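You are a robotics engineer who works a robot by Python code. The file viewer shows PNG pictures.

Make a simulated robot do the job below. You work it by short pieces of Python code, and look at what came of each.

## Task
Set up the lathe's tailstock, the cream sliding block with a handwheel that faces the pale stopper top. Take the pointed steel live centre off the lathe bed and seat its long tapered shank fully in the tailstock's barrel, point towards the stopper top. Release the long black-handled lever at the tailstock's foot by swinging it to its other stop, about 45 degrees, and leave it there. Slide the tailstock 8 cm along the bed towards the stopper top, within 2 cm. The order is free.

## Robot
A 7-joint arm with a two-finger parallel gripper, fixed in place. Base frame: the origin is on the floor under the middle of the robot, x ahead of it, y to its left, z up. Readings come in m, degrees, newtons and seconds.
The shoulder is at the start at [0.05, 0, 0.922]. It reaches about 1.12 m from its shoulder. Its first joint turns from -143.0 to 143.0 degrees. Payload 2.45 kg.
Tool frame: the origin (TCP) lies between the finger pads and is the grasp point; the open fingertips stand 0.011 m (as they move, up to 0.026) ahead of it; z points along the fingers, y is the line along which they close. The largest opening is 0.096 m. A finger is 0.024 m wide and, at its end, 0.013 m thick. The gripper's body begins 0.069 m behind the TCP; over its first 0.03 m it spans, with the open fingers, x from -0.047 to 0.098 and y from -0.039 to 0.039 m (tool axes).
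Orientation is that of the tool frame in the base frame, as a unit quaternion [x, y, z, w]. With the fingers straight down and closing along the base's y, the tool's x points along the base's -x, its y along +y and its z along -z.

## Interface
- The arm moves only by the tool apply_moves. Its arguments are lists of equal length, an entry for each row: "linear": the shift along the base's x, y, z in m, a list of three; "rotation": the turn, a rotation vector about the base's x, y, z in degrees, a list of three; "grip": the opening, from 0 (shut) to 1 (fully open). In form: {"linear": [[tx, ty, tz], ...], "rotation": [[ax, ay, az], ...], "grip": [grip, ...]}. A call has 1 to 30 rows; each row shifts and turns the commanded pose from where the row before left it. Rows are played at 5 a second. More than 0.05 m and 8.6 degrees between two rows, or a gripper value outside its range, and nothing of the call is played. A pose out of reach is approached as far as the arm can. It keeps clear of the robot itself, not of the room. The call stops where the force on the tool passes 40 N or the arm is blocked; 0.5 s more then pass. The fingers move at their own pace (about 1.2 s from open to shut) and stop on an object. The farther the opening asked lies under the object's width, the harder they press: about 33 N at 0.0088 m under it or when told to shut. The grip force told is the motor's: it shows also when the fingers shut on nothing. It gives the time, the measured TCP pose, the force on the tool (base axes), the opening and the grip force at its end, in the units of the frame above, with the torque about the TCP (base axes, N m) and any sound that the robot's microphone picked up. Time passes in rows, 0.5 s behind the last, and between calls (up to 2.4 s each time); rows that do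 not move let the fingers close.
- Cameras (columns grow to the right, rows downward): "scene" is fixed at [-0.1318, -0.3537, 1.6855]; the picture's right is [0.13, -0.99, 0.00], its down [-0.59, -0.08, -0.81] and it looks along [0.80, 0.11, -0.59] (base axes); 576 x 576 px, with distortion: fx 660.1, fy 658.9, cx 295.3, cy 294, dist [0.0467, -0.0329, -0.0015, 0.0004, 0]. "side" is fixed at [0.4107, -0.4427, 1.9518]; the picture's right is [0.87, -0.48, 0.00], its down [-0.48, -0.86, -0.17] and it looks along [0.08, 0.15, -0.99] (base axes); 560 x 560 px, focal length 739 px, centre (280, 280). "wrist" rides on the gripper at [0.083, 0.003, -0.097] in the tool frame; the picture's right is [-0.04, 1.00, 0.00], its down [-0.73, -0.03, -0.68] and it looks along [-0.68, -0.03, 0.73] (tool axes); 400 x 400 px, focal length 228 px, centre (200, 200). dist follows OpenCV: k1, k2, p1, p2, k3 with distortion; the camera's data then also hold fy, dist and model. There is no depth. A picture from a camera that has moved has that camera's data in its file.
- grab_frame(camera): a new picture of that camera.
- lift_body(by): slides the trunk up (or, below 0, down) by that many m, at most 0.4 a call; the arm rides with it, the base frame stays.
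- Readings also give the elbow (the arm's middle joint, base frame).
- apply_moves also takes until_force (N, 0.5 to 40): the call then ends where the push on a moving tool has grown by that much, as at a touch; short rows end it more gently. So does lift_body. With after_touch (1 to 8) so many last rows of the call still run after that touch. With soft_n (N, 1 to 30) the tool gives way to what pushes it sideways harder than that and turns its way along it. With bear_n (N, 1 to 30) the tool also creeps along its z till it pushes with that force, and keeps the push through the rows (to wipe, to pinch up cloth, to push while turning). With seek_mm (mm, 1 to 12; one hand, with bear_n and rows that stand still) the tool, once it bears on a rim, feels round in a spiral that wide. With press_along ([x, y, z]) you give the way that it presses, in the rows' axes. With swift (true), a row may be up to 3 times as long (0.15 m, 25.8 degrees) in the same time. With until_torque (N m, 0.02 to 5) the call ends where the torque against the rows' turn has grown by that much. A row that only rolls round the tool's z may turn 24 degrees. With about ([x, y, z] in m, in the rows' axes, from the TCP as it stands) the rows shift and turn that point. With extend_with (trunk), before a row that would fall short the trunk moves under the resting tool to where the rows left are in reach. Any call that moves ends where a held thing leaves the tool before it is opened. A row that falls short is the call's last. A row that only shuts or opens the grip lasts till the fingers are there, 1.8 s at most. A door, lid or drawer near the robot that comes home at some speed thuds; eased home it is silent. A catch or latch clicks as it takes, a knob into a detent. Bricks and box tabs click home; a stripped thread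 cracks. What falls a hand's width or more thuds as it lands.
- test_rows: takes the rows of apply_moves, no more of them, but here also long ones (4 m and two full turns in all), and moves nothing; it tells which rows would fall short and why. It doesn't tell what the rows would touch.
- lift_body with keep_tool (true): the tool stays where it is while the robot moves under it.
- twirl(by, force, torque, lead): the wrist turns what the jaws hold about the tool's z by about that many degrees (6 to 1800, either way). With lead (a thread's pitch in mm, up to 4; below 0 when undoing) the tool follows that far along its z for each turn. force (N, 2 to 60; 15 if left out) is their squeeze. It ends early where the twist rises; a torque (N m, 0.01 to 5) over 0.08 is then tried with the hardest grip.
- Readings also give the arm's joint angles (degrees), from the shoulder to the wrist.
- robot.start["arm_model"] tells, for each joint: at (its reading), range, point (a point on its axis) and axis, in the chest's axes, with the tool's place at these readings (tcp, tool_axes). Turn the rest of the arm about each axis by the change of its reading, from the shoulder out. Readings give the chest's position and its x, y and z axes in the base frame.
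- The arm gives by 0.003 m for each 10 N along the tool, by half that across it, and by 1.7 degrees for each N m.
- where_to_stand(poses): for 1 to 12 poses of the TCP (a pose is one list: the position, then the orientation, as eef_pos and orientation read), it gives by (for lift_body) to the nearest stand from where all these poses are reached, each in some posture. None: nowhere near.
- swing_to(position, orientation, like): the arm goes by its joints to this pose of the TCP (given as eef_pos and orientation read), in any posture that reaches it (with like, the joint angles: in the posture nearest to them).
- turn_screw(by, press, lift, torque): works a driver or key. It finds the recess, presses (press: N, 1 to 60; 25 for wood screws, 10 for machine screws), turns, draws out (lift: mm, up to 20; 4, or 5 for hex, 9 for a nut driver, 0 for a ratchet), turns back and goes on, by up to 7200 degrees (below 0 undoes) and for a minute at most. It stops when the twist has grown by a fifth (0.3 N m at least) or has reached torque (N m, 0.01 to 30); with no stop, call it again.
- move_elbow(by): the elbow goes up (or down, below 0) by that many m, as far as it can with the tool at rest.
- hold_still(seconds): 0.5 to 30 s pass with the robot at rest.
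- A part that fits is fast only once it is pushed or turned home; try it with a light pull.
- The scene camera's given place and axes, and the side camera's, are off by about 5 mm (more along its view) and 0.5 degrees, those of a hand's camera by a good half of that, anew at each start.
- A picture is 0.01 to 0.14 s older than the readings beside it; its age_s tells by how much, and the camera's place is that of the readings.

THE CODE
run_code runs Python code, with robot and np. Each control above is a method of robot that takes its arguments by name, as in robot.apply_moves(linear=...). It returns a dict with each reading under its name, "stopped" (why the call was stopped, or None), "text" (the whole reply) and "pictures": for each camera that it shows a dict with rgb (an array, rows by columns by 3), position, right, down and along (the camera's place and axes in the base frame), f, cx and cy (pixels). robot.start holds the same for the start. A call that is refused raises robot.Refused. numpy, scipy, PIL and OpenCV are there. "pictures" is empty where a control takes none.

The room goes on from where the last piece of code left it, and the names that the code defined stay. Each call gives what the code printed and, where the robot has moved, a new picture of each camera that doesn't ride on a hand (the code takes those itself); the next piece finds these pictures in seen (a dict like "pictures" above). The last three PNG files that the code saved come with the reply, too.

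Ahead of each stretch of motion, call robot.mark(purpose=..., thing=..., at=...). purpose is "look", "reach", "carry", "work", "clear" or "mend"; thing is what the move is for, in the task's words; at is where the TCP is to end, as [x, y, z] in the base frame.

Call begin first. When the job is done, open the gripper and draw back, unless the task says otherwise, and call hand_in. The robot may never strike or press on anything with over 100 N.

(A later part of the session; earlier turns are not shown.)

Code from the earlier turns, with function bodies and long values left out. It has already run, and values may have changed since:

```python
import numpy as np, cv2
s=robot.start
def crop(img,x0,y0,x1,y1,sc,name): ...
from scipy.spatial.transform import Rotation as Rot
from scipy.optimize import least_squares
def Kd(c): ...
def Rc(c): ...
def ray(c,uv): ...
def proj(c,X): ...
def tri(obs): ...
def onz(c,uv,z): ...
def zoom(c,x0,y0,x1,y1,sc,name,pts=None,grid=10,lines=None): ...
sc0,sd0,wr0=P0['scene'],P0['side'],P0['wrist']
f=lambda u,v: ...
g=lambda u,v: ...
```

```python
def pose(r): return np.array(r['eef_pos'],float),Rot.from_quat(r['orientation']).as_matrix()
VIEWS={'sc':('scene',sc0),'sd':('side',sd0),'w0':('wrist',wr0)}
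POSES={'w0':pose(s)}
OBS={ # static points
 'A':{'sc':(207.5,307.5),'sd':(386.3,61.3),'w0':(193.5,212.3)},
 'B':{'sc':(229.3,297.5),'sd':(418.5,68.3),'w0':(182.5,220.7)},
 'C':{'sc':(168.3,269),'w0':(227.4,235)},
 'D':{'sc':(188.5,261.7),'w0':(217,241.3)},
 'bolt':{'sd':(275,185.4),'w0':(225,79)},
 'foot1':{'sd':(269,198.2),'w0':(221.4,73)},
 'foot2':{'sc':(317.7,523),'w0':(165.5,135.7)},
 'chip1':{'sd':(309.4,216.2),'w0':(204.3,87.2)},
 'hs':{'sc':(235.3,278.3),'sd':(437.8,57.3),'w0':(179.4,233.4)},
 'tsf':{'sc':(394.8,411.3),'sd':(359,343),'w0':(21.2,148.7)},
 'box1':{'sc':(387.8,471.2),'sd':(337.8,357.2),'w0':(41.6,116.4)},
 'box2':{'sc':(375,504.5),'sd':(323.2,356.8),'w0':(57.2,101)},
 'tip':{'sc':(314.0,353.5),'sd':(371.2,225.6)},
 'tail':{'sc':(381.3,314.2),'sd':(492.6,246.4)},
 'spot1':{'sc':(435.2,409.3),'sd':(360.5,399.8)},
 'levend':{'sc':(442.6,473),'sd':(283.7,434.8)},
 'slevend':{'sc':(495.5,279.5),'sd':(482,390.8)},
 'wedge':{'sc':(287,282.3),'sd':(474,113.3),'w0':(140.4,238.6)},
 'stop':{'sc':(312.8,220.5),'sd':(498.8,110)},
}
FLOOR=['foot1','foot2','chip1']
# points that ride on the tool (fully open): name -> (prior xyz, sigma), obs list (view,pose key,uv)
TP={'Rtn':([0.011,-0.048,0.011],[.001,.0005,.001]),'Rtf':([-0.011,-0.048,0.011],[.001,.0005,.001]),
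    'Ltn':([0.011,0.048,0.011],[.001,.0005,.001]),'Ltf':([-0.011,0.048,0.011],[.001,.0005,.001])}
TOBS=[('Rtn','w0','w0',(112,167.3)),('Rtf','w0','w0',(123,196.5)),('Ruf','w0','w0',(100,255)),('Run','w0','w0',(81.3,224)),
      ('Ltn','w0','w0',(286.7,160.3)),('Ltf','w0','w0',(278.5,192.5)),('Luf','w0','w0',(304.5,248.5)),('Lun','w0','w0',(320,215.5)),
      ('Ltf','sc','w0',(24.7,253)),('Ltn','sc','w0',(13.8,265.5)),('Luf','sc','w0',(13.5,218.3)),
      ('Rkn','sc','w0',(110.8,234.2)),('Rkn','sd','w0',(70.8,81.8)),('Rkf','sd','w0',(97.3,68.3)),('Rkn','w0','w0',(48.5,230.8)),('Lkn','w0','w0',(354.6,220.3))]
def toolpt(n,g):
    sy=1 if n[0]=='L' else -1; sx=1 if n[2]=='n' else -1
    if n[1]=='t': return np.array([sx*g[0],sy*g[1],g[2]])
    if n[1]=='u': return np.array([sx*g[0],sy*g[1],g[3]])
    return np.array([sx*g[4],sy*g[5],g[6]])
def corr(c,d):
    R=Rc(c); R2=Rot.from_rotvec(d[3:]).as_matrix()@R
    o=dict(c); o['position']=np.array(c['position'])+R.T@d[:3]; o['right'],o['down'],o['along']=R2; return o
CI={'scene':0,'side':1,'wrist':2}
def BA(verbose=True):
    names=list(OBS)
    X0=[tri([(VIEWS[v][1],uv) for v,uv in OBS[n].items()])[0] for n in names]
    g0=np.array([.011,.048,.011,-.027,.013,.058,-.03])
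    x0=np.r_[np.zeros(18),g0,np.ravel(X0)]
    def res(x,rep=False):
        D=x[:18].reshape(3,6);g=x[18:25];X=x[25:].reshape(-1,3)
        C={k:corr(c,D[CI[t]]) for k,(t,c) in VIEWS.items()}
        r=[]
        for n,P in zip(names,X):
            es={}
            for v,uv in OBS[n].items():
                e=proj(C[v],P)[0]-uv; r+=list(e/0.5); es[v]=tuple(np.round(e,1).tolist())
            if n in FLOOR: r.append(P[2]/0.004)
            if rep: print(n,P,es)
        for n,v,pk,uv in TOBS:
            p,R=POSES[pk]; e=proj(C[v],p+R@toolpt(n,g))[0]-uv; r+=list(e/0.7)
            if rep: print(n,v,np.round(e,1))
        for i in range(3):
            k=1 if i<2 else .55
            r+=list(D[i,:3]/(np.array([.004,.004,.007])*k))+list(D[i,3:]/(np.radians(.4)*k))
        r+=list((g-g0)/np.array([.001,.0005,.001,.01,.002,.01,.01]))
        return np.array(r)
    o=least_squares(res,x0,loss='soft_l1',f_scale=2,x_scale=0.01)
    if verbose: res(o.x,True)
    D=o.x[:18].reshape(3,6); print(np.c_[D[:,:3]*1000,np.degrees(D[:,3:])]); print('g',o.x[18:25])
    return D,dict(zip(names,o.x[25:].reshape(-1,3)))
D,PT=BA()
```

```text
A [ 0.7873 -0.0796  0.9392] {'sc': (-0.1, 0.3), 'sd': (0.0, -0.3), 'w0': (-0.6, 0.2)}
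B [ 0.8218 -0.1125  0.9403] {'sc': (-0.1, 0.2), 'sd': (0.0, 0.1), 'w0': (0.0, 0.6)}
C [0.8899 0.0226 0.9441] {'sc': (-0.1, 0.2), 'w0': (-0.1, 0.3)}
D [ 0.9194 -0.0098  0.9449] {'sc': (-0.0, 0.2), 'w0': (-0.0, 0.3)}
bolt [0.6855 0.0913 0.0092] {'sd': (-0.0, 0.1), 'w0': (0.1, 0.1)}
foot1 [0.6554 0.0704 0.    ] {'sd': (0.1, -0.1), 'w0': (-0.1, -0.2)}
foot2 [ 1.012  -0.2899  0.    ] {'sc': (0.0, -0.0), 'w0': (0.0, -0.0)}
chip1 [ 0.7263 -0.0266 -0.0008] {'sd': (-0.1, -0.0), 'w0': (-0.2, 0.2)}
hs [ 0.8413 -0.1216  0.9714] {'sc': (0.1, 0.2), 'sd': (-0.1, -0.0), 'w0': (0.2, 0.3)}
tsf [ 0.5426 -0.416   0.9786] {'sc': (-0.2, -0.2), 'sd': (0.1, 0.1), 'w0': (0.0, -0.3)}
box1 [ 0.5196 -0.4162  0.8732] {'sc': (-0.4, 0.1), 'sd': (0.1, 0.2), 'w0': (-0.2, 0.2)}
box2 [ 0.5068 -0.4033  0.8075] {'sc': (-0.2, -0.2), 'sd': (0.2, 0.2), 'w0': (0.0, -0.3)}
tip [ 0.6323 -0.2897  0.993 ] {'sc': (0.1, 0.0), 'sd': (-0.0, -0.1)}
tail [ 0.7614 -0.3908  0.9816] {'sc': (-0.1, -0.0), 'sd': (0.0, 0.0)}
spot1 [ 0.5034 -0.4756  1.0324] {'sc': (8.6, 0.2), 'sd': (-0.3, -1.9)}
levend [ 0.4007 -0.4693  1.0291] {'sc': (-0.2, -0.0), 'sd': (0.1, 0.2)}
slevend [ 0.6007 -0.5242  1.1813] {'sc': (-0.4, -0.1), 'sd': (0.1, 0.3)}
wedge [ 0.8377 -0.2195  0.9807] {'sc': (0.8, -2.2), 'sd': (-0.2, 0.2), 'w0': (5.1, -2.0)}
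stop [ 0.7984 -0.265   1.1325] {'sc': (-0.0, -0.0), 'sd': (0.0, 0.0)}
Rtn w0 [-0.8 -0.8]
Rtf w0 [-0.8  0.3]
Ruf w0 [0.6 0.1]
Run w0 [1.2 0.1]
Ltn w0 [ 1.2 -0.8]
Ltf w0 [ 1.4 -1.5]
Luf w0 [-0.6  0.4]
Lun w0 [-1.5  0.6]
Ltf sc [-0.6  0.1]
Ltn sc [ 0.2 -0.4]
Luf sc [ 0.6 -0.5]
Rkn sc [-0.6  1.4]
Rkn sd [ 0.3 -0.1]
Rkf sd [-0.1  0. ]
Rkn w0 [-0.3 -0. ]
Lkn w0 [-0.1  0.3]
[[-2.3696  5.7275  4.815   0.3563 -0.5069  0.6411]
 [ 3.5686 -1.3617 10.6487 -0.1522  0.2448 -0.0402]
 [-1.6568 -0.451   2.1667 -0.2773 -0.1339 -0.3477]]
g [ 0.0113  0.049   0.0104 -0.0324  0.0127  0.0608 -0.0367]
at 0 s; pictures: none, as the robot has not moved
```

```python
del OBS['spot1'],OBS['wedge']
D,PT=BA(False)
SC,SD=corr(sc0,D[0]),corr(sd0,D[1])
for n,a,b in [('rest near top',(309,245),(459.5,135)),('rest near bot',(314.5,256.5),(455.8,150)),('banjo near bottom',(259.5,361),(331,179)),('banjo far bottom',(354,313.3),(473,218))]:
    print(n,*tri([(SC,a),(SD,b)]))
a=onz(SD,(396,198.5),0.976);b=onz(SD,(473,218),0.976);print(a,b)
tip,tail=PT['tip'],PT['tail'];ax=(tail-tip)/np.linalg.norm(tail-tip);print(tip,tail,ax,np.linalg.norm(tail-tip),np.degrees(np.arctan2(ax[1],ax[0])))
G=tip+ax*0.0437;print('G',G)
dd=(b-a)/np.linalg.norm(b-a);print('dist banjo',np.cross(dd,G-a)[2],np.degrees(np.arctan2(dd[1],dd[0])))
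def Rdown(yaw):  # tool x heading yaw, z down
    x=np.array([np.cos(np.radians(yaw)),np.sin(np.radians(yaw)),0]);z=np.array([0,0,-1.]);return np.c_[x,np.cross(z,x),z]
def rv(axis,deg): return Rot.from_rotvec(np.array(axis,float)/np.linalg.norm(axis)*np.radians(deg)).as_matrix()
def rows_from(p0,R0,ps):
    L=[];A=[];Gp=[]
    for p,R,g_ in ps:
        L.append((np.array(p)-p0).tolist());A.append(np.degrees(Rot.from_matrix(R@R0.T).as_rotvec()).tolist());Gp.append(float(g_));p0,R0=np.array(p),R
    return dict(linear=L,rotation=A,grip=Gp)
U=np.array([np.cos(np.radians(44.6)),np.sin(np.radians(44.6)),0]);V=np.array([U[1],-U[0],0]);Z=np.array([0,0,1.])
Bf=onz(SD,(440,339.5),1.13);print('barrel face',Bf)
p0,R0=pose(s)
H=np.array([0.418,-0.485,1.028])
plan=[(G+Z*0.14,Rdown(142),.5),(G+Z*0.013,Rdown(142),.5),(G+Z*0.15,Rdown(142),.3),(Bf+U*.135+Z*.013,Rdown(44.6),.3),(Bf+U*.02+Z*.013,Rdown(44.6),.3),(Bf+U*.02+Z*.1,Rdown(44.6),.5),
      (H-V*.06+Z*.08,rv(U,-45)@Rdown(134.6),.5),(H,rv(U,-45)@Rdown(134.6),.5),(H+V*.035+Z*.07,Rdown(134.6),.5),(H+V*.035+Z*.2,Rdown(134.6),.5),(Bf-U*.09+Z*.02,Rdown(44.6),.9)]
print(rv(U,-45)@Rdown(134.6))
print(robot.test_rows(**rows_from(p0,R0,plan))['text'])
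```

```text
[[-2.4897  5.0849  5.7475  0.407  -0.4927  0.6499]
 [ 3.6182 -1.2705  9.9245 -0.1632  0.2327 -0.0121]
 [-1.656  -0.4937  2.3281 -0.2552 -0.1338 -0.3558]]
g [ 0.0113  0.049   0.0104 -0.0324  0.0128  0.0607 -0.0367]
rest near top [ 0.7506 -0.2647  1.1149] [array([0.2, 0.1]), array([-0.1, -0.2])]
rest near bot [ 0.7436 -0.275   1.0986] [array([0.3, 0.1]), array([-0.2, -0.4])]
banjo near bottom [ 0.6216 -0.2047  0.9756] [array([-0.3, -0.1]), array([0.1, 0.3])]
banjo far bottom [ 0.7609 -0.3445  0.978 ] [array([0.1, 0. ]), array([-0. , -0.1])]
[ 0.6849 -0.2708  0.976 ] [ 0.7616 -0.3444  0.976 ]
[ 0.6329 -0.2894  0.9922] [ 0.7625 -0.3906  0.9803] [ 0.7861 -0.614  -0.072 ] 0.16480249790681384 -37.99189514399339
G [ 0.6673 -0.3163  0.989 ]
dist banjo -0.04499762626808535 -43.825929350551405
barrel face [ 0.6027 -0.4598  1.13  ]
[[-0.4965  0.712   0.4965]
 [ 0.5035  0.7022 -0.5035]
 [-0.7071 -0.     -0.7071]]
would fall short: row 1, 2, 3, 4, 5, 6, 7, 10, 11 (row 1: joint 6 at its end (1 is at the shoulder); short by 0.08 m and 7.0 degrees; no clear posture reaches the last pose from here; it does with the tool turned by [-11.0, -11.0, 0.0] degrees about the base axes; with extend_with the robot looks for a place from which the rows are in reach)
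at 0 s; pictures: scene, side
```

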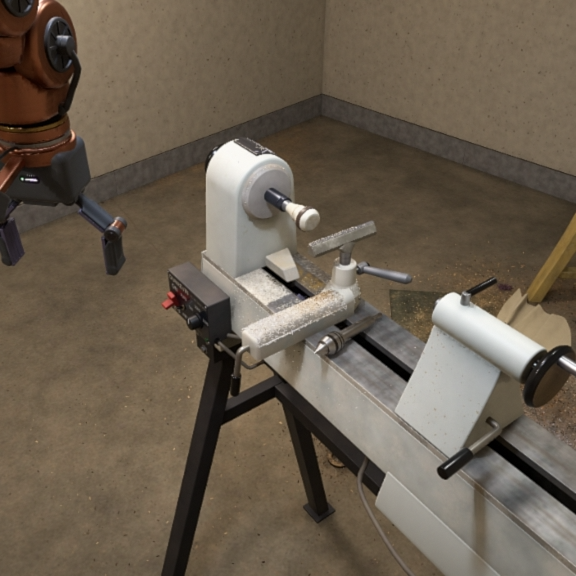

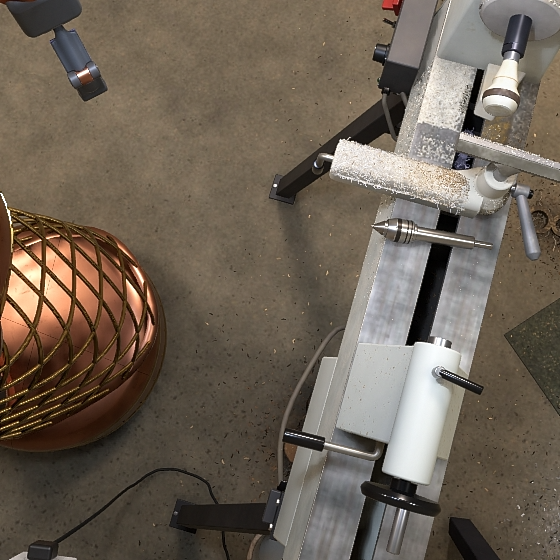

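```python
def ws(p,R):
    r=robot.where_to_stand(poses=[list(map(float,p))+Rot.from_matrix(R).as_quat().tolist()]);return r
print(ws(G+Z*.013,Rdown(142)))
def lean(p,deg):
    rad=np.array([p[0]-.05,p[1],0]);rad/=np.linalg.norm(rad)
    return rv(np.cross(rad,Z),deg)  # fingers point outward
for nm,p,yaw in [('grasp',G+Z*.013,142),('pre',G+Z*.14,142),('preins',Bf+U*.135+Z*.013,44.6),('ins',Bf+U*.02+Z*.013,44.6),('slide',Bf-U*.09+Z*.02,44.6)]:
    for deg in (0,10,15,20,25,30,40):
        R=lean(p,deg)@Rdown(yaw)
        print(nm,deg,R[:,2],ws(p,R)['text'][:80],'|',robot.test_rows(**rows_from(p0,R0,[(p,R,.5)]))['text'][:130])
```

```text
{'stopped': None, 'text': 'by: 0.0', 'by': 0.0, 'pictures': {}}
grasp 0 [ 0.  0. -1.] by: 0.0 | every row is in reach
grasp 10 [ 0.1545 -0.0792 -0.9848] by: 0.0 | every row is in reach
grasp 15 [ 0.2303 -0.118  -0.9659] by: 0.0 | every row is in reach
grasp 20 [ 0.3044 -0.156  -0.9397] by: 0.0 | every row is in reach
grasp 25 [ 0.3761 -0.1927 -0.9063] by: 0.0 | every row is in reach
grasp 30 [ 0.445 -0.228 -0.866] by: 0.0 | every row is in reach
grasp 40 [ 0.5721 -0.2931 -0.766 ] by: 0.0 | every row is in reach
pre 0 [ 0.  0. -1.] by: None | would fall short: row 1 (row 1: joint 6 at its end (1 is at the shoulder); short by 0.08 m and 7.0 degrees; no clear posture reach
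pre 10 [ 0.1545 -0.0792 -0.9848] by: 0.0 | every row is in reach
pre 15 [ 0.2303 -0.118  -0.9659] by: 0.0 | every row is in reach
pre 20 [ 0.3044 -0.156  -0.9397] by: 0.0 | every row is in reach
pre 25 [ 0.3761 -0.1927 -0.9063] by: 0.0 | every row is in reach
pre 30 [ 0.445 -0.228 -0.866] by: 0.0 | every row is in reach
pre 40 [ 0.5721 -0.2931 -0.766 ] by: 0.0 | every row is in reach
preins 0 [ 0.  0. -1.] by: None | would fall short: row 1 (row 1: joint 6 at its end (1 is at the shoulder); short by 0.186 m and 55.0 degrees; no clear posture rea
preins 10 [ 0.1513 -0.0851 -0.9848] by: None | would fall short: row 1 (row 1: joint 6 at its end (1 is at the shoulder); short by 0.064 m and 19.0 degrees; no clear posture rea
preins 15 [ 0.2256 -0.1269 -0.9659] by: None | would fall short: row 1 (row 1: joint 6 at its end (1 is at the shoulder); short by 0.019 m and 5.0 degrees; the last pose is in r
preins 20 [ 0.2981 -0.1677 -0.9397] by: 0.0 | every row is in reach
preins 25 [ 0.3683 -0.2072 -0.9063] by: 0.0 | every row is in reach
preins 30 [ 0.4358 -0.2451 -0.866 ] by: 0.0 | every row is in reach
preins 40 [ 0.5602 -0.3151 -0.766 ] by: 0.0 | every row is in reach
ins 0 [ 0.  0. -1.] by: None | would fall short: row 1 (row 1: joint 6 at its end (1 is at the shoulder); short by 0.147 m and 41.0 degrees; no clear posture rea
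ins 10 [ 0.1365 -0.1073 -0.9848] by: None | would fall short: row 1 (row 1: joint 6 at its end (1 is at the shoulder); short by 0.026 m and 7.0 degrees; the last pose is in r
ins 15 [ 0.2035 -0.16   -0.9659] by: 0.0 | every row is in reach
ins 20 [ 0.2689 -0.2114 -0.9397] by: 0.0 | every row is in reach
ins 25 [ 0.3322 -0.2612 -0.9063] by: 0.0 | every row is in reach
ins 30 [ 0.3931 -0.309  -0.866 ] by: 0.0 | every row is in reach
ins 40 [ 0.5053 -0.3973 -0.766 ] by: 0.0 | every row is in reach
slide 0 [ 0.  0. -1.] by: None | would fall short: row 1 (row 1: joint 6 at its end (1 is at the shoulder); short by 0.145 m and 38.0 degrees; no clear posture rea
slide 10 [ 0.1185 -0.1269 -0.9848] by: None | would fall short: row 1 (row 1: joint 6 at its end (1 is at the shoulder); short by 0.025 m and 6.0 degrees; the last pose is in r
slide 15 [ 0.1767 -0.1891 -0.9659] by: 0.0 | every row is in reach
slide 20 [ 0.2335 -0.2499 -0.9397] by: 0.0 | every row is in reach
slide 25 [ 0.2885 -0.3088 -0.9063] by: 0.0 | every row is in reach
slide 30 [ 0.3413 -0.3654 -0.866 ] by: 0.0 | every row is in reach
slide 40 [ 0.4388 -0.4697 -0.766 ] by: 0.0 | every row is in reach
at 0 s; pictures: scene, side
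```

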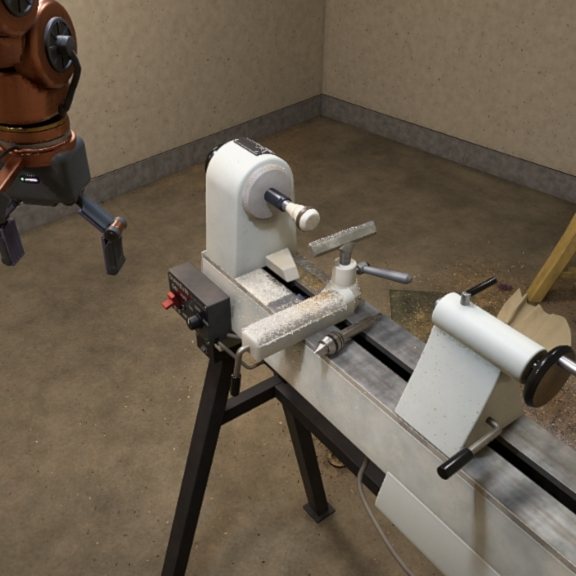

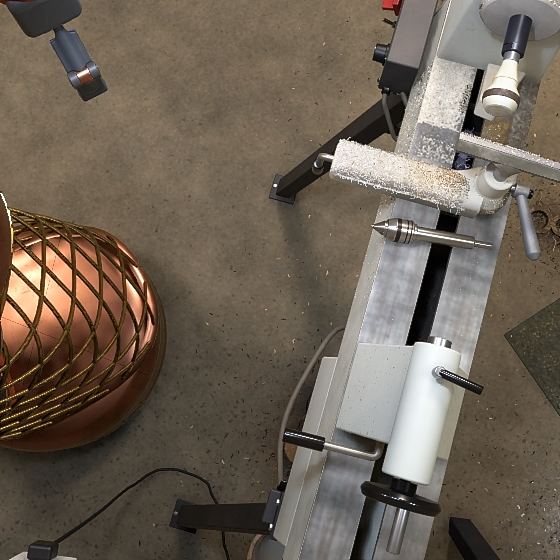

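```python
AM=s['arm_model'];CH=np.array(s['chest position'])
def fk(q,ch=CH,allp=False):
    R=np.eye(3);t=np.zeros(3);pts=[]
    for i in range(7):
        P=np.array(AM['point'][i]);pts.append(R@P+t+ch)
        Ri=Rot.from_rotvec(np.array(AM['axis'][i])*np.radians(q[i]-AM['at'][i])).as_matrix()
        t=t+R@(P-Ri@P);R=R@Ri
    o=(R@np.array(AM['tcp'])+t+ch,R@np.array(AM['tool_axes']).T)
    return o+(np.array(pts),) if allp else o
rg=np.array(AM['range'])
def ik(p,R,q0):
    def f(q):
        a,b=fk(q);return np.r_[(a-p)*1000,np.degrees(Rot.from_matrix(b@R.T).as_rotvec())*3,(q-rg.mean(1))/np.ptp(rg,axis=1)*.5]
    o=least_squares(f,np.clip(q0,rg[:,0]+.01,rg[:,1]-.01),bounds=(rg[:,0],rg[:,1]));return o.x,np.linalg.norm(o.fun[:6])
Rg0=Rdown(142);Yg=Rg0[:,1]
def gl(d): return rv(Yg,-d)@Rg0
print(gl(5))
Ri=rv(U,35)@rv(Rdown(44.6)[:,1],-9)@Rdown(44.6);print(Ri)
Rl=lambda d: rv(U,d)@Rdown(134.6)
Rs=rv(U,25)@Rdown(44.6)
plan=[(G+Z*0.13-ax*0.02,gl(15),.5),(G+Z*0.06,gl(6),.5),(G+Z*0.013,gl(5),.5),(G+Z*0.07,gl(7),.3),(Bf+U*.135+Z*.013,Ri,.3),(Bf+U*.02+Z*.013,Ri,.3),(Bf+U*.02-Ri[:,2]*.1,Ri,.5),
      (H-V*.06+Z*.06,Rl(60),.5),(H,Rl(60),.5),(H+V*.035+Z*.07,Rl(15),.5),(H+V*.0+Z*.16,Rl(25),.5),(Bf-U*.09+Z*.02,Rs,.9)]
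print(robot.test_rows(**rows_from(p0,R0,plan))['text'])
q=np.array(AM['at'])
for p,R,_ in plan:
    q,e=ik(p,R,q);print(np.round(q,1),round(e,2))
```

```text
[[-0.785   0.6157  0.0687]
 [ 0.6133  0.788  -0.0537]
 [-0.0872 -0.     -0.9962]]
[[ 0.6403  0.5752 -0.5092]
 [ 0.7574 -0.5833  0.2935]
 [-0.1281 -0.5736 -0.8091]]
would fall short: row 5, 6, 7, 8, 9, 10, 11, 12 (row 5: joint 6 at its end (1 is at the shoulder); short by 0.089 m and 89.0 degrees; no clear posture reaches the last pose from here; with extend_with the robot looks for a place from which the rows are in reach)
[25.2 19.3 -0.2 -3.  -3.6 39.  10.9] 8.15
[26.  21.7  0.2 -3.4 -1.5 38.2 10.7] 30.62
[26.  23.1  0.3 -3.4 -1.3 37.3 10.8] 29.01
[26.  21.5  0.2 -3.4 -1.7 38.3 10.7] 29.43
[ 28.6  18.5   0.5  -1.1  -0.1  39.  103.3] 174.54
[35.3 18.  -0.1 -0.  -6.7 39.  91.7] 161.31
[35.6 17.7 -0.5 -2.4 -6.  39.  91.6] 206.8
[ 47.   15.3   0.8   9.4 -11.1  39.  -10. ] 134.27
[ 46.9  18.6   0.8   5.9 -10.3  39.  -10.1] 148.8
[50.6 17.7  0.4  1.8 -2.6 39.  -7.3] 61.49
[49.6 13.5  0.6  5.1 -5.1 39.  -8.2] 93.09
[45.8 17.9  0.3 -0.6 -1.3 39.  88.1] 133.46
at 0 s; pictures: scene, side
```

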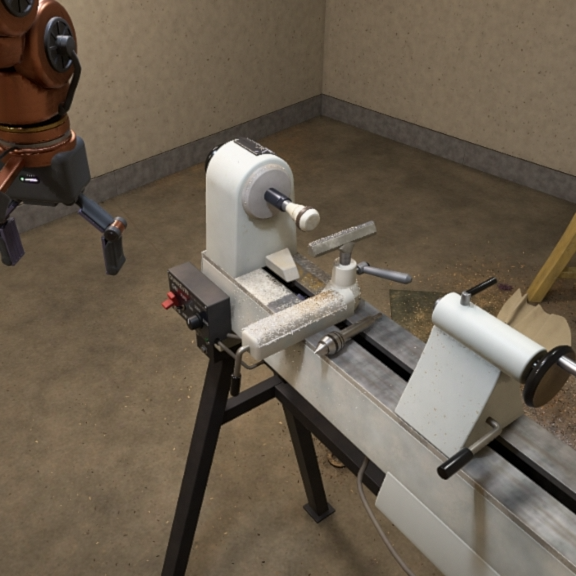

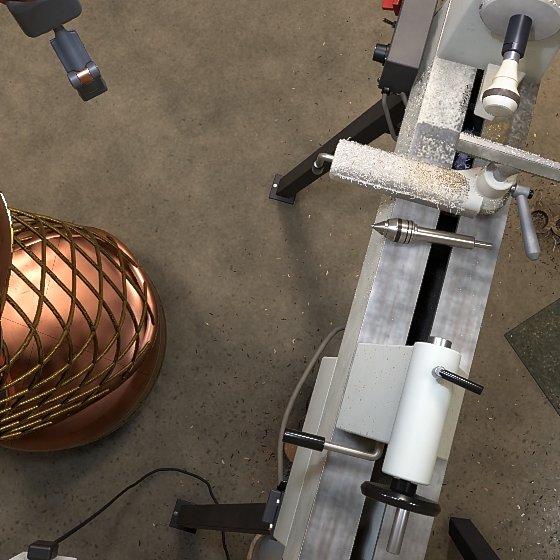

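```python
Ri=rv(U,-35)@rv(Rdown(44.6)[:,1],-12)@Rdown(44.6);print(Ri)
Rl=lambda d: rv(U,-d)@Rdown(134.6)
Rs=rv(U,-25)@Rdown(44.6)
plan=[(G+Z*0.12-ax*0.025,gl(16),.5),(G+Z*0.06-ax*.006,gl(8),.5),(G+Z*0.013,gl(8),.5),(G+Z*0.07,gl(10),.3),(Bf+U*.135-Ri[:,2]*.013,Ri,.3),(Bf+U*.02-Ri[:,2]*.013,Ri,.3),(Bf+U*.02-Ri[:,2]*.1,Ri,.5),
      (H-V*.06+Z*.06,Rl(60),.5),(H,Rl(60),.5),(H+V*.035+Z*.07,Rl(15),.5),(H+V*.0+Z*.16,Rl(25),.5),(Bf-U*.09+Z*.02,Rs,.9)]
print(robot.test_rows(**rows_from(p0,R0,plan))['text'])
for dz in (0,0.05):
  q=np.array(AM['at'])
  for p,R,_ in plan:
    q,e=ik(p-Z*dz,R,q);print(dz,np.round(q,1),round(e,2))
```

```text
[[ 0.7802  0.5752  0.2459]
 [ 0.6019 -0.5833 -0.5455]
 [-0.1703  0.5736 -0.8013]]
would fall short: row 12 (row 12: joint 7 at its end (1 is at the shoulder); short by 0.114 m and 78.0 degrees; another posture of the arm reaches the last pose; with extend_with the robot looks for a place from which the rows are in reach)
0 [25.  19.6 -0.2 -2.9 -3.9 39.  11.1] 1.27
0 [25.8 21.7  0.1 -3.4 -2.  38.3 10.8] 22.45
0 [25.9 23.1  0.2 -3.4 -1.9 36.9 10.9] 22.19
0 [25.8 21.5  0.1 -3.4 -2.3 37.9 10.7] 22.6
0 [ 23.1  20.2  -3.3  -2.8 -23.6  32.8 111.2] 20.25
0 [ 28.3  18.3  -0.1   0.2 -21.4  31.1 103.8] 0.0
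0 [ 22.1  13.7   1.5   4.7 -25.4  30.1 107.6] 0.0
0 [ 49.7  10.8   4.9  25.4 -17.2  -4.6   4.9] 0.0
0 [ 47.2  14.6   4.9  21.8 -20.1  -3.8   9.3] 0.0
0 [48.5 16.   2.9  4.6 -1.9 32.8 -8.5] 0.0
0 [47.9 10.4  4.1  9.9 -3.6 28.1 -8.7] 0.0
0 [46.2 19.2  0.5 -3.4  0.2 35.8 88.3] 14.89
0.05 [23.2 18.8  1.   1.7 -4.7 33.7 11.5] 0.0
0.05 [25.8 23.2  0.2 -3.4 -1.9 37.2 11. ] 18.33
0.05 [25.8 24.6  0.2 -3.4 -1.8 35.6 11. ] 20.4
0.05 [25.8 22.9  0.1 -3.4 -2.3 36.8 10.9] 18.09
0.05 [ 22.8  21.7  -3.2  -2.8 -24.1  32.1 112.9] 13.59
0.05 [ 25.6  18.3   1.6   3.3 -23.2  27.1 107.6] 0.0
0.05 [ 22.2  13.9   1.5   7.6 -25.8  26.5 112.7] 0.0
0.05 [ 50.4  13.4   4.5  25.6 -15.6  -7.4   3.1] 0.0
0.05 [ 47.8  17.    4.5  21.5 -18.3  -5.7   7.9] 0.0
0.05 [48.3 16.8  3.2  6.3 -1.9 29.8 -8.7] 0.0
0.05 [48.3 11.1  4.2 11.8 -3.3 24.8 -8.9] 0.0
0.05 [46.3 20.6  0.5 -3.4  0.3 35.1 88.3] 6.56
at 0 s; pictures: scene, side
```

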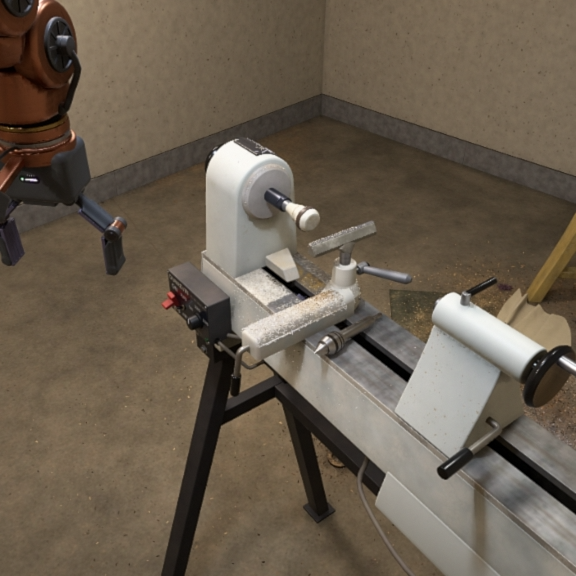

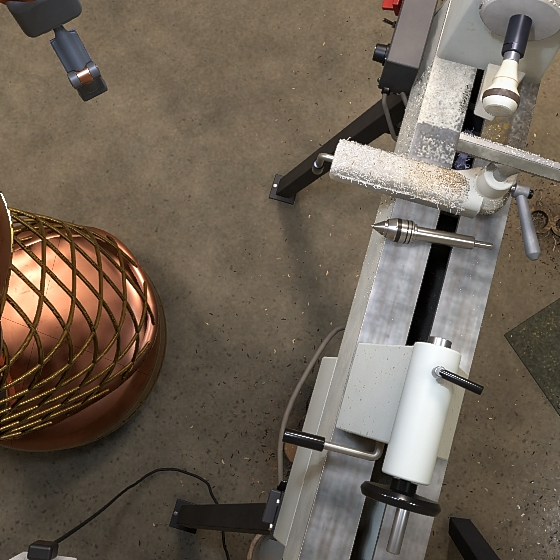

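```python
from scipy.interpolate import PchipInterpolator, CubicSpline
CMD=[p0.copy(),R0.copy(),1.0]
def path(wps,v=0.035,w=7.0,nmin=3,start=None,ease=True):
    st=start or CMD
    W=[tuple(st)]+list(wps)
    P=np.array([x[0] for x in W]);RV=np.array([Rot.from_matrix(x[1]@st[1].T).as_rotvec() for x in W]);Gs=np.array([x[2] for x in W])
    seg=[max(np.linalg.norm(P[i+1]-P[i])/v,np.degrees(Rot.from_matrix(W[i+1][1]@W[i][1].T).magnitude())/w,1e-3) for i in range(len(W)-1)]
    T=np.r_[0,np.cumsum(seg)]
    fP=PchipInterpolator(T,P);fR=PchipInterpolator(T,RV);fG=PchipInterpolator(T,Gs)
    n=max(nmin,int(np.ceil(T[-1]+(2 if ease else 0))))
    wt=np.array([min(1,(i+1)/3,(n-i)/3) if ease else 1 for i in range(n)]);ts=np.cumsum(wt)/wt.sum()*T[-1]
    return [(fP(t),Rot.from_rotvec(fR(t)).as_matrix()@st[1],float(np.clip(fG(t),0,1))) for t in ts]
def test(ps): 
    t=robot.test_rows(**rows_from(CMD[0],CMD[1],ps))['text'];print(len(ps),t);return t.startswith('every row')
LAST=None
def go(ps,**kw):
    global LAST
    r=robot.apply_moves(**rows_from(CMD[0],CMD[1],ps),**kw);LAST=r
    print(r['text'])
    p,R=pose(r)
    if r['stopped'] or any(k in kw for k in('soft_n','bear_n')): CMD[:]=[p,R,ps[-1][2]]
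    else:
        CMD[:]=[np.array(ps[-1][0]),ps[-1][1],ps[-1][2]]
    print('err mm',(p-ps[-1][0])*1000,'deg',np.degrees(Rot.from_matrix(R@ps[-1][1].T).as_rotvec()))
    return r
def snap(k):
    POSES[k]=pose(LAST)
    for cam,pre in(('wrist','w'),('scene','sc'),('side','sd')):
        VIEWS[pre+k]=(cam,robot.grab_frame(camera=cam)['pictures'][cam])
def cam(v): t,c=VIEWS[v];return corr(c,D[CI[t]])
axh=np.array([ax[0],ax[1],0]);axh/=np.linalg.norm(axh)
pre=G+Z*0.105-axh*0.022
ps=path([(pre+np.array([-0.05,0.05,0.075]),rv(Z,5)@gl(20),0.55),(pre,gl(15),0.48)])
if test(ps):
    robot.mark(purpose='reach',thing='live centre',at=(G+Z*0.013).tolist())
    go(ps);snap('1')
    zoom(cam('w1'),0,0,400,400,3,'a.png',pts=proj(cam('w1'),[tip,tail,G,Bf]),grid=20)
```

```text
14 every row is in reach
time: 3.3
eef_pos: [0.6495, -0.3019, 1.0945]
orientation: [0.322, 0.938, -0.044, 0.121]
ft_force: [0.1, 0.3, -1.0]
wrist_torque: [0.01, -0.01, 0.05]
width: 0.0468
grip_force: 0.1
joint angles: [19.5, 14.1, 3.8, 11.4, -9.2, 25.8, 13.4]
elbow: [0.3907, -0.1618, 1.3775]
joints allow a turn about the tool's z of: [160.0, -180.0]
trunk travel left (down, up): [-0.582, 0.058]
chest position: [0.0008, -0.0005, 1.0075]
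chest axes: [[1.0, 0.0, 0.0001], [0.0, 1.0, 0.0], [-0.0001, 0.0, 1.0]]
err mm [-0.4309  0.8183  0.493 ] deg [-0.0806  0.3269  0.0722]
at 3 s; pictures: scene, side, a.png
```

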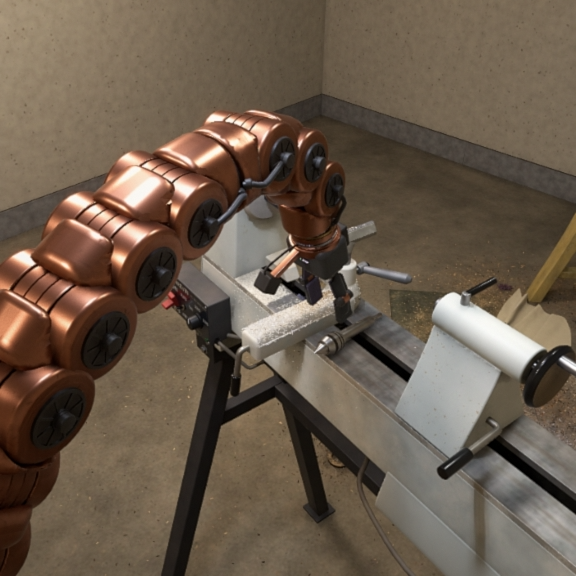

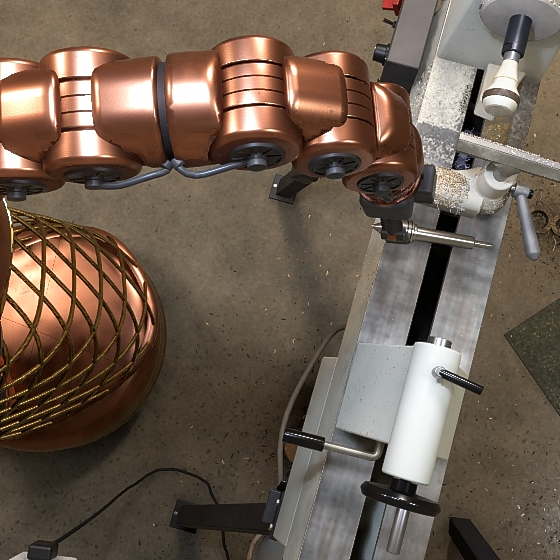

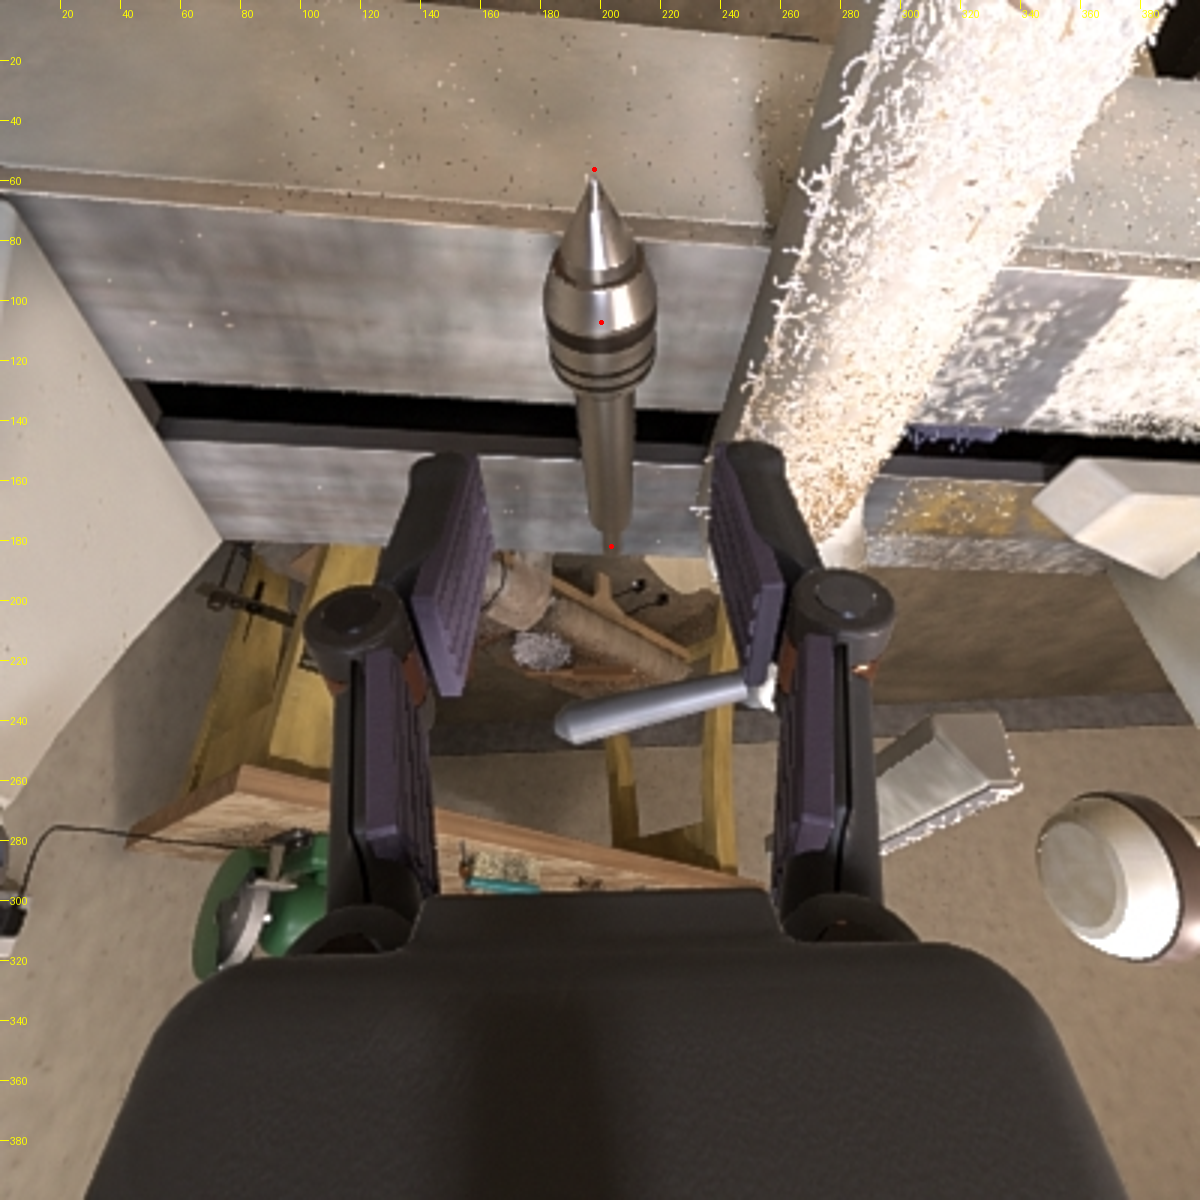

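```python
w1=cam('w1')
zoom(w1,160,45,240,195,8,'a.png')
zoom(w1,0,40,130,330,4,'b.png',pts=proj(w1,[PT['tsf']]))
zoom(w1,280,130,400,330,6,'c.png',pts=proj(w1,[PT['stop'],[0.7506,-0.2647,1.1149],[0.7436,-0.275,1.0986]]))
```

```text
at 3 s; pictures: a.png, b.png, c.png
```

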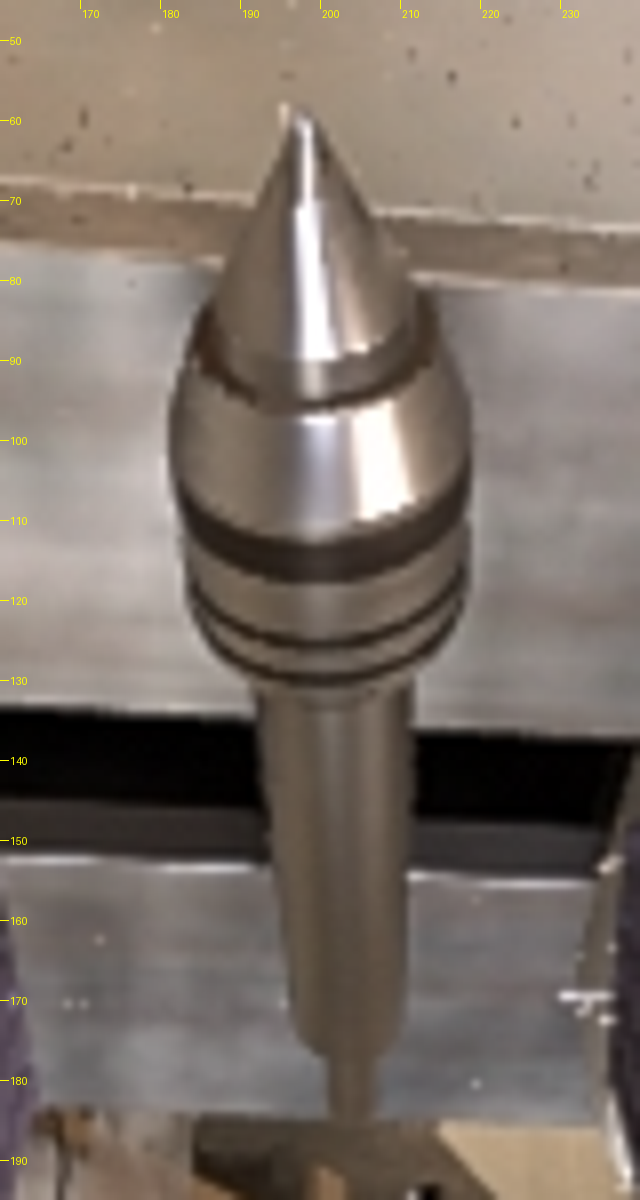

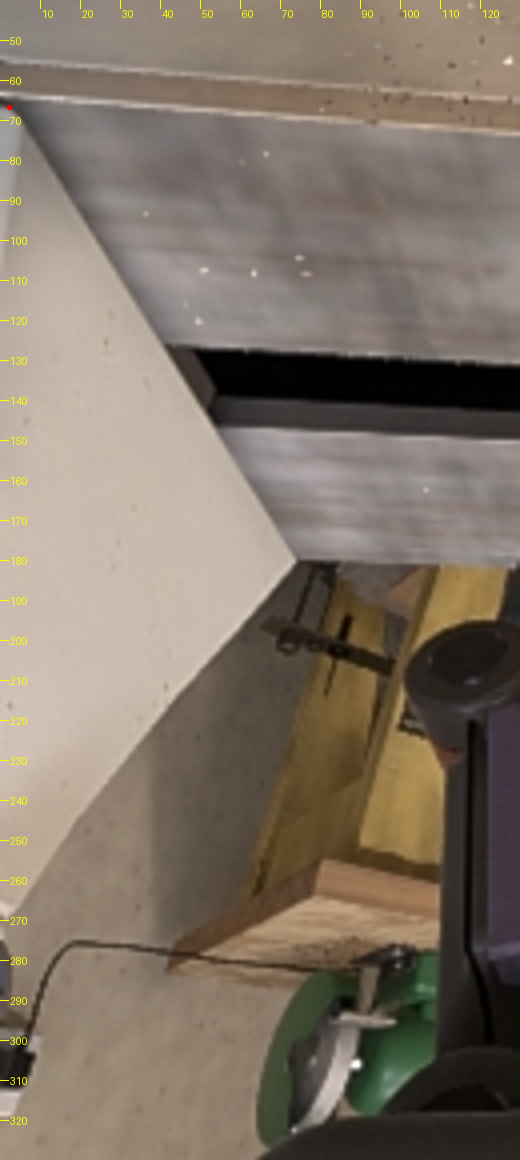

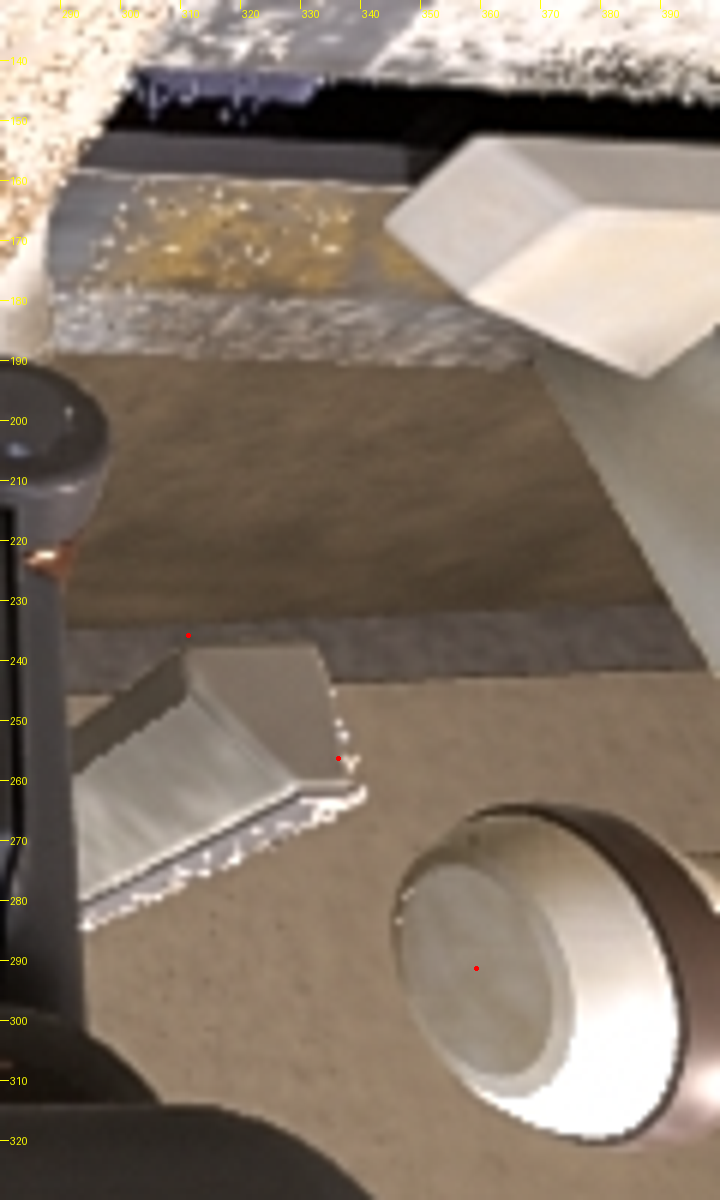

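```python
OBS['tip']['w1']=(197.6,58.0)
OBS['tail']['w1']=(203.8,182.5)
OBS['stop']['w1']=(358.8,291.3)
OBS['tsf']['w1']=(3.5,66.5)
OBS['speck']={'sd':(477.4,262.4),'w1':(172.5,162.2)}
D,PT=BA()
SC,SD,w1=cam('sc'),cam('sd'),cam('w1')
tip,tail=PT['tip'],PT['tail'];ax=(tail-tip)/np.linalg.norm(tail-tip);print(tip,tail,ax,np.linalg.norm(tail-tip),np.degrees(np.arctan2(ax[1],ax[0])))
def prof(c,uv,o0,a):
    o,v=ray(c,uv);n=np.cross(v,a);n/=np.linalg.norm(n)
    t=np.linalg.lstsq(np.c_[a,-v,n],o-o0,rcond=None)[0];return round(t[0]*1000,1),round(t[2]*1000,1)
for uv in [(398,218.2),(394.2,241.5),(412.5,220.8),(409.5,243.6),(417.5,225),(418,226.8),(416,240),(474.8,236.3),(473,248.6),(492.5,243.5),(492,249.3)]: print('sd',uv,prof(SD,uv,tip,ax))
for uv in [(181,100),(219,100),(183.2,117),(218.6,117),(192,133),(211.8,133),(196.3,171),(210.5,171),(201,180),(207,180)]: print('w',uv,prof(w1,uv,tip,ax))
```

```text
A [ 0.7883 -0.0794  0.9379] {'sc': (-0.0, 0.3), 'sd': (-0.0, -0.3), 'w0': (-0.5, 0.1)}
B [ 0.8228 -0.1124  0.9389] {'sc': (-0.0, 0.2), 'sd': (-0.0, 0.1), 'w0': (0.1, 0.5)}
C [0.8905 0.0229 0.943 ] {'sc': (-0.0, 0.1), 'w0': (-0.0, 0.1)}
D [ 0.9199 -0.0097  0.944 ] {'sc': (-0.0, 0.1), 'w0': (-0.0, 0.1)}
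bolt [0.6856 0.0916 0.0085] {'sd': (-0.0, 0.0), 'w0': (0.1, 0.1)}
foot1 [ 0.6554  0.0705 -0.    ] {'sd': (0.1, -0.1), 'w0': (-0.1, -0.2)}
foot2 [ 1.0107 -0.2898 -0.0004] {'sc': (0.0, -0.1), 'w0': (0.0, -0.2)}
chip1 [ 0.7263 -0.0266 -0.0009] {'sd': (-0.1, -0.1), 'w0': (-0.3, 0.2)}
hs [ 0.8424 -0.1214  0.97  ] {'sc': (0.2, 0.1), 'sd': (-0.1, 0.0), 'w0': (0.3, 0.2)}
tsf [ 0.543  -0.4163  0.977 ] {'sc': (-0.0, 0.0), 'sd': (0.2, -0.1), 'w0': (0.4, -0.5), 'w1': (-0.2, 0.2)}
box1 [ 0.5196 -0.4165  0.8724] {'sc': (-0.2, 0.1), 'sd': (0.1, 0.1), 'w0': (-0.1, 0.1)}
box2 [ 0.5068 -0.4036  0.8066] {'sc': (-0.0, -0.2), 'sd': (0.1, 0.1), 'w0': (0.1, -0.4)}
tip [ 0.6331 -0.2901  0.9924] {'sc': (0.4, -0.3), 'sd': (0.3, -0.2), 'w1': (-0.1, -0.3)}
tail [ 0.7626 -0.3911  0.9801] {'sc': (0.1, -0.1), 'sd': (0.1, -0.3), 'w1': (-0.3, -0.2)}
levend [ 0.4005 -0.4697  1.0286] {'sc': (0.0, 0.0), 'sd': (-0.0, -0.0)}
slevend [ 0.6011 -0.5249  1.1805] {'sc': (0.0, 0.0), 'sd': (-0.0, -0.0)}
stop [ 0.7997 -0.265   1.1313] {'sc': (-0.1, -0.1), 'sd': (-0.1, -0.2), 'w1': (-0.2, -0.0)}
speck [ 0.7389 -0.4017  0.9546] {'sd': (-0.6, 2.7), 'w1': (13.6, 0.5)}
Rtn w0 [-0.8 -0.8]
Rtf w0 [-0.8  0.3]
Ruf w0 [0.6 0.2]
Run w0 [1.2 0.2]
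Ltn w0 [ 1.2 -0.8]
Ltf w0 [ 1.4 -1.5]
Luf w0 [-0.6  0.4]
Lun w0 [-1.5  0.6]
Ltf sc [-0.6  0.1]
Ltn sc [ 0.2 -0.4]
Luf sc [ 0.6 -0.6]
Rkn sc [-0.7  1.3]
Rkn sd [ 0.3 -0. ]
Rkf sd [-0.   0.1]
Rkn w0 [-0.3  0.1]
Lkn w0 [-0.1  0.3]
[[-2.3708  5.2087  4.6735  0.4108 -0.5078  0.6163]
 [ 4.0877 -0.7907  9.0423 -0.1648  0.2651 -0.0723]
 [-1.666  -0.4128  2.0803 -0.2806 -0.138  -0.3638]]
g [ 0.0113  0.049   0.0104 -0.0325  0.0128  0.0608 -0.0368]
[ 0.6331 -0.2901  0.9924] [ 0.7626 -0.3911  0.9801] [ 0.7862 -0.6134 -0.0746] 0.16465405615243298 -37.960059651859396
sd (398, 218.2) (np.float64(32.9), np.float64(-15.2))
sd (394.2, 241.5) (np.float64(33.6), np.float64(15.9))
sd (412.5, 220.8) (np.float64(52.6), np.float64(-15.1))
sd (409.5, 243.6) (np.float64(54.2), np.float64(15.2))
sd (417.5, 225) (np.float64(60.2), np.float64(-10.7))
sd (418, 226.8) (np.float64(61.3), np.float64(-8.5))
sd (416, 240) (np.float64(61.9), np.float64(9.1))
sd (474.8, 236.3) (np.float64(138.4), np.float64(-8.8))
sd (473, 248.6) (np.float64(139.2), np.float64(7.6))
sd (492.5, 243.5) (np.float64(163.7), np.float64(-3.4))
sd (492, 249.3) (np.float64(164.6), np.float64(4.3))
w (181, 100) (np.float64(33.1), np.float64(15.7))
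w (219, 100) (np.float64(35.0), np.float64(-16.5))
w (183.2, 117) (np.float64(51.1), np.float64(15.7))
w (218.6, 117) (np.float64(53.1), np.float64(-16.8))
w (192, 133) (np.float64(72.4), np.float64(9.1))
w (211.8, 133) (np.float64(73.7), np.float64(-10.6))
w (196.3, 171) (np.float64(137.2), np.float64(8.3))
w (210.5, 171) (np.float64(138.6), np.float64(-9.4))
w (201, 180) (np.float64(158.6), np.float64(3.2))
w (207, 180) (np.float64(159.2), np.float64(-4.8))
at 3 s; pictures: none, as the robot has not moved
```

```python
del OBS['speck']
G=tip+ax*0.0432
Rg=gl(5);pg=G-Rg[:,2]*0.0142
ps=path([(pg-Rg[:,2]*0.045,gl(7),0.47),(pg,Rg,0.47)],v=0.018)
ps+=[(pg,Rg,0.0)]
if test(ps):
    robot.mark(purpose='reach',thing='live centre',at=pg.tolist())
    go(ps);snap('2')
    zoom(cam('w2'),0,0,400,400,3,'a.png',pts=proj(cam('w2'),[tip,tail,G]),grid=20)
```

```text
9 every row is in reach
time: 6.1
eef_pos: [0.6643, -0.3138, 1.0068]
orientation: [0.325, 0.945, -0.013, 0.039]
ft_force: [0.1, -0.8, 8.0]
wrist_torque: [0.04, 0.09, -0.02]
width: 0.0306
grip_force: 30.9
joint angles: [18.5, 19.3, 5.4, 7.1, -6.5, 29.5, 10.0]
elbow: [0.4451, -0.1916, 1.2986]
joints allow a turn about the tool's z of: [170.0, -180.0]
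trunk travel left (down, up): [-0.582, 0.058]
chest position: [0.0007, -0.0004, 1.0075]
chest axes: [[1.0, 0.0, 0.0003], [0.0, 1.0, -0.0001], [-0.0003, 0.0001, 1.0]]
err mm [-1.8027  2.0761  3.4933] deg [0.213  0.2002 0.0442]
at 6 s; pictures: scene, side, a.png
```

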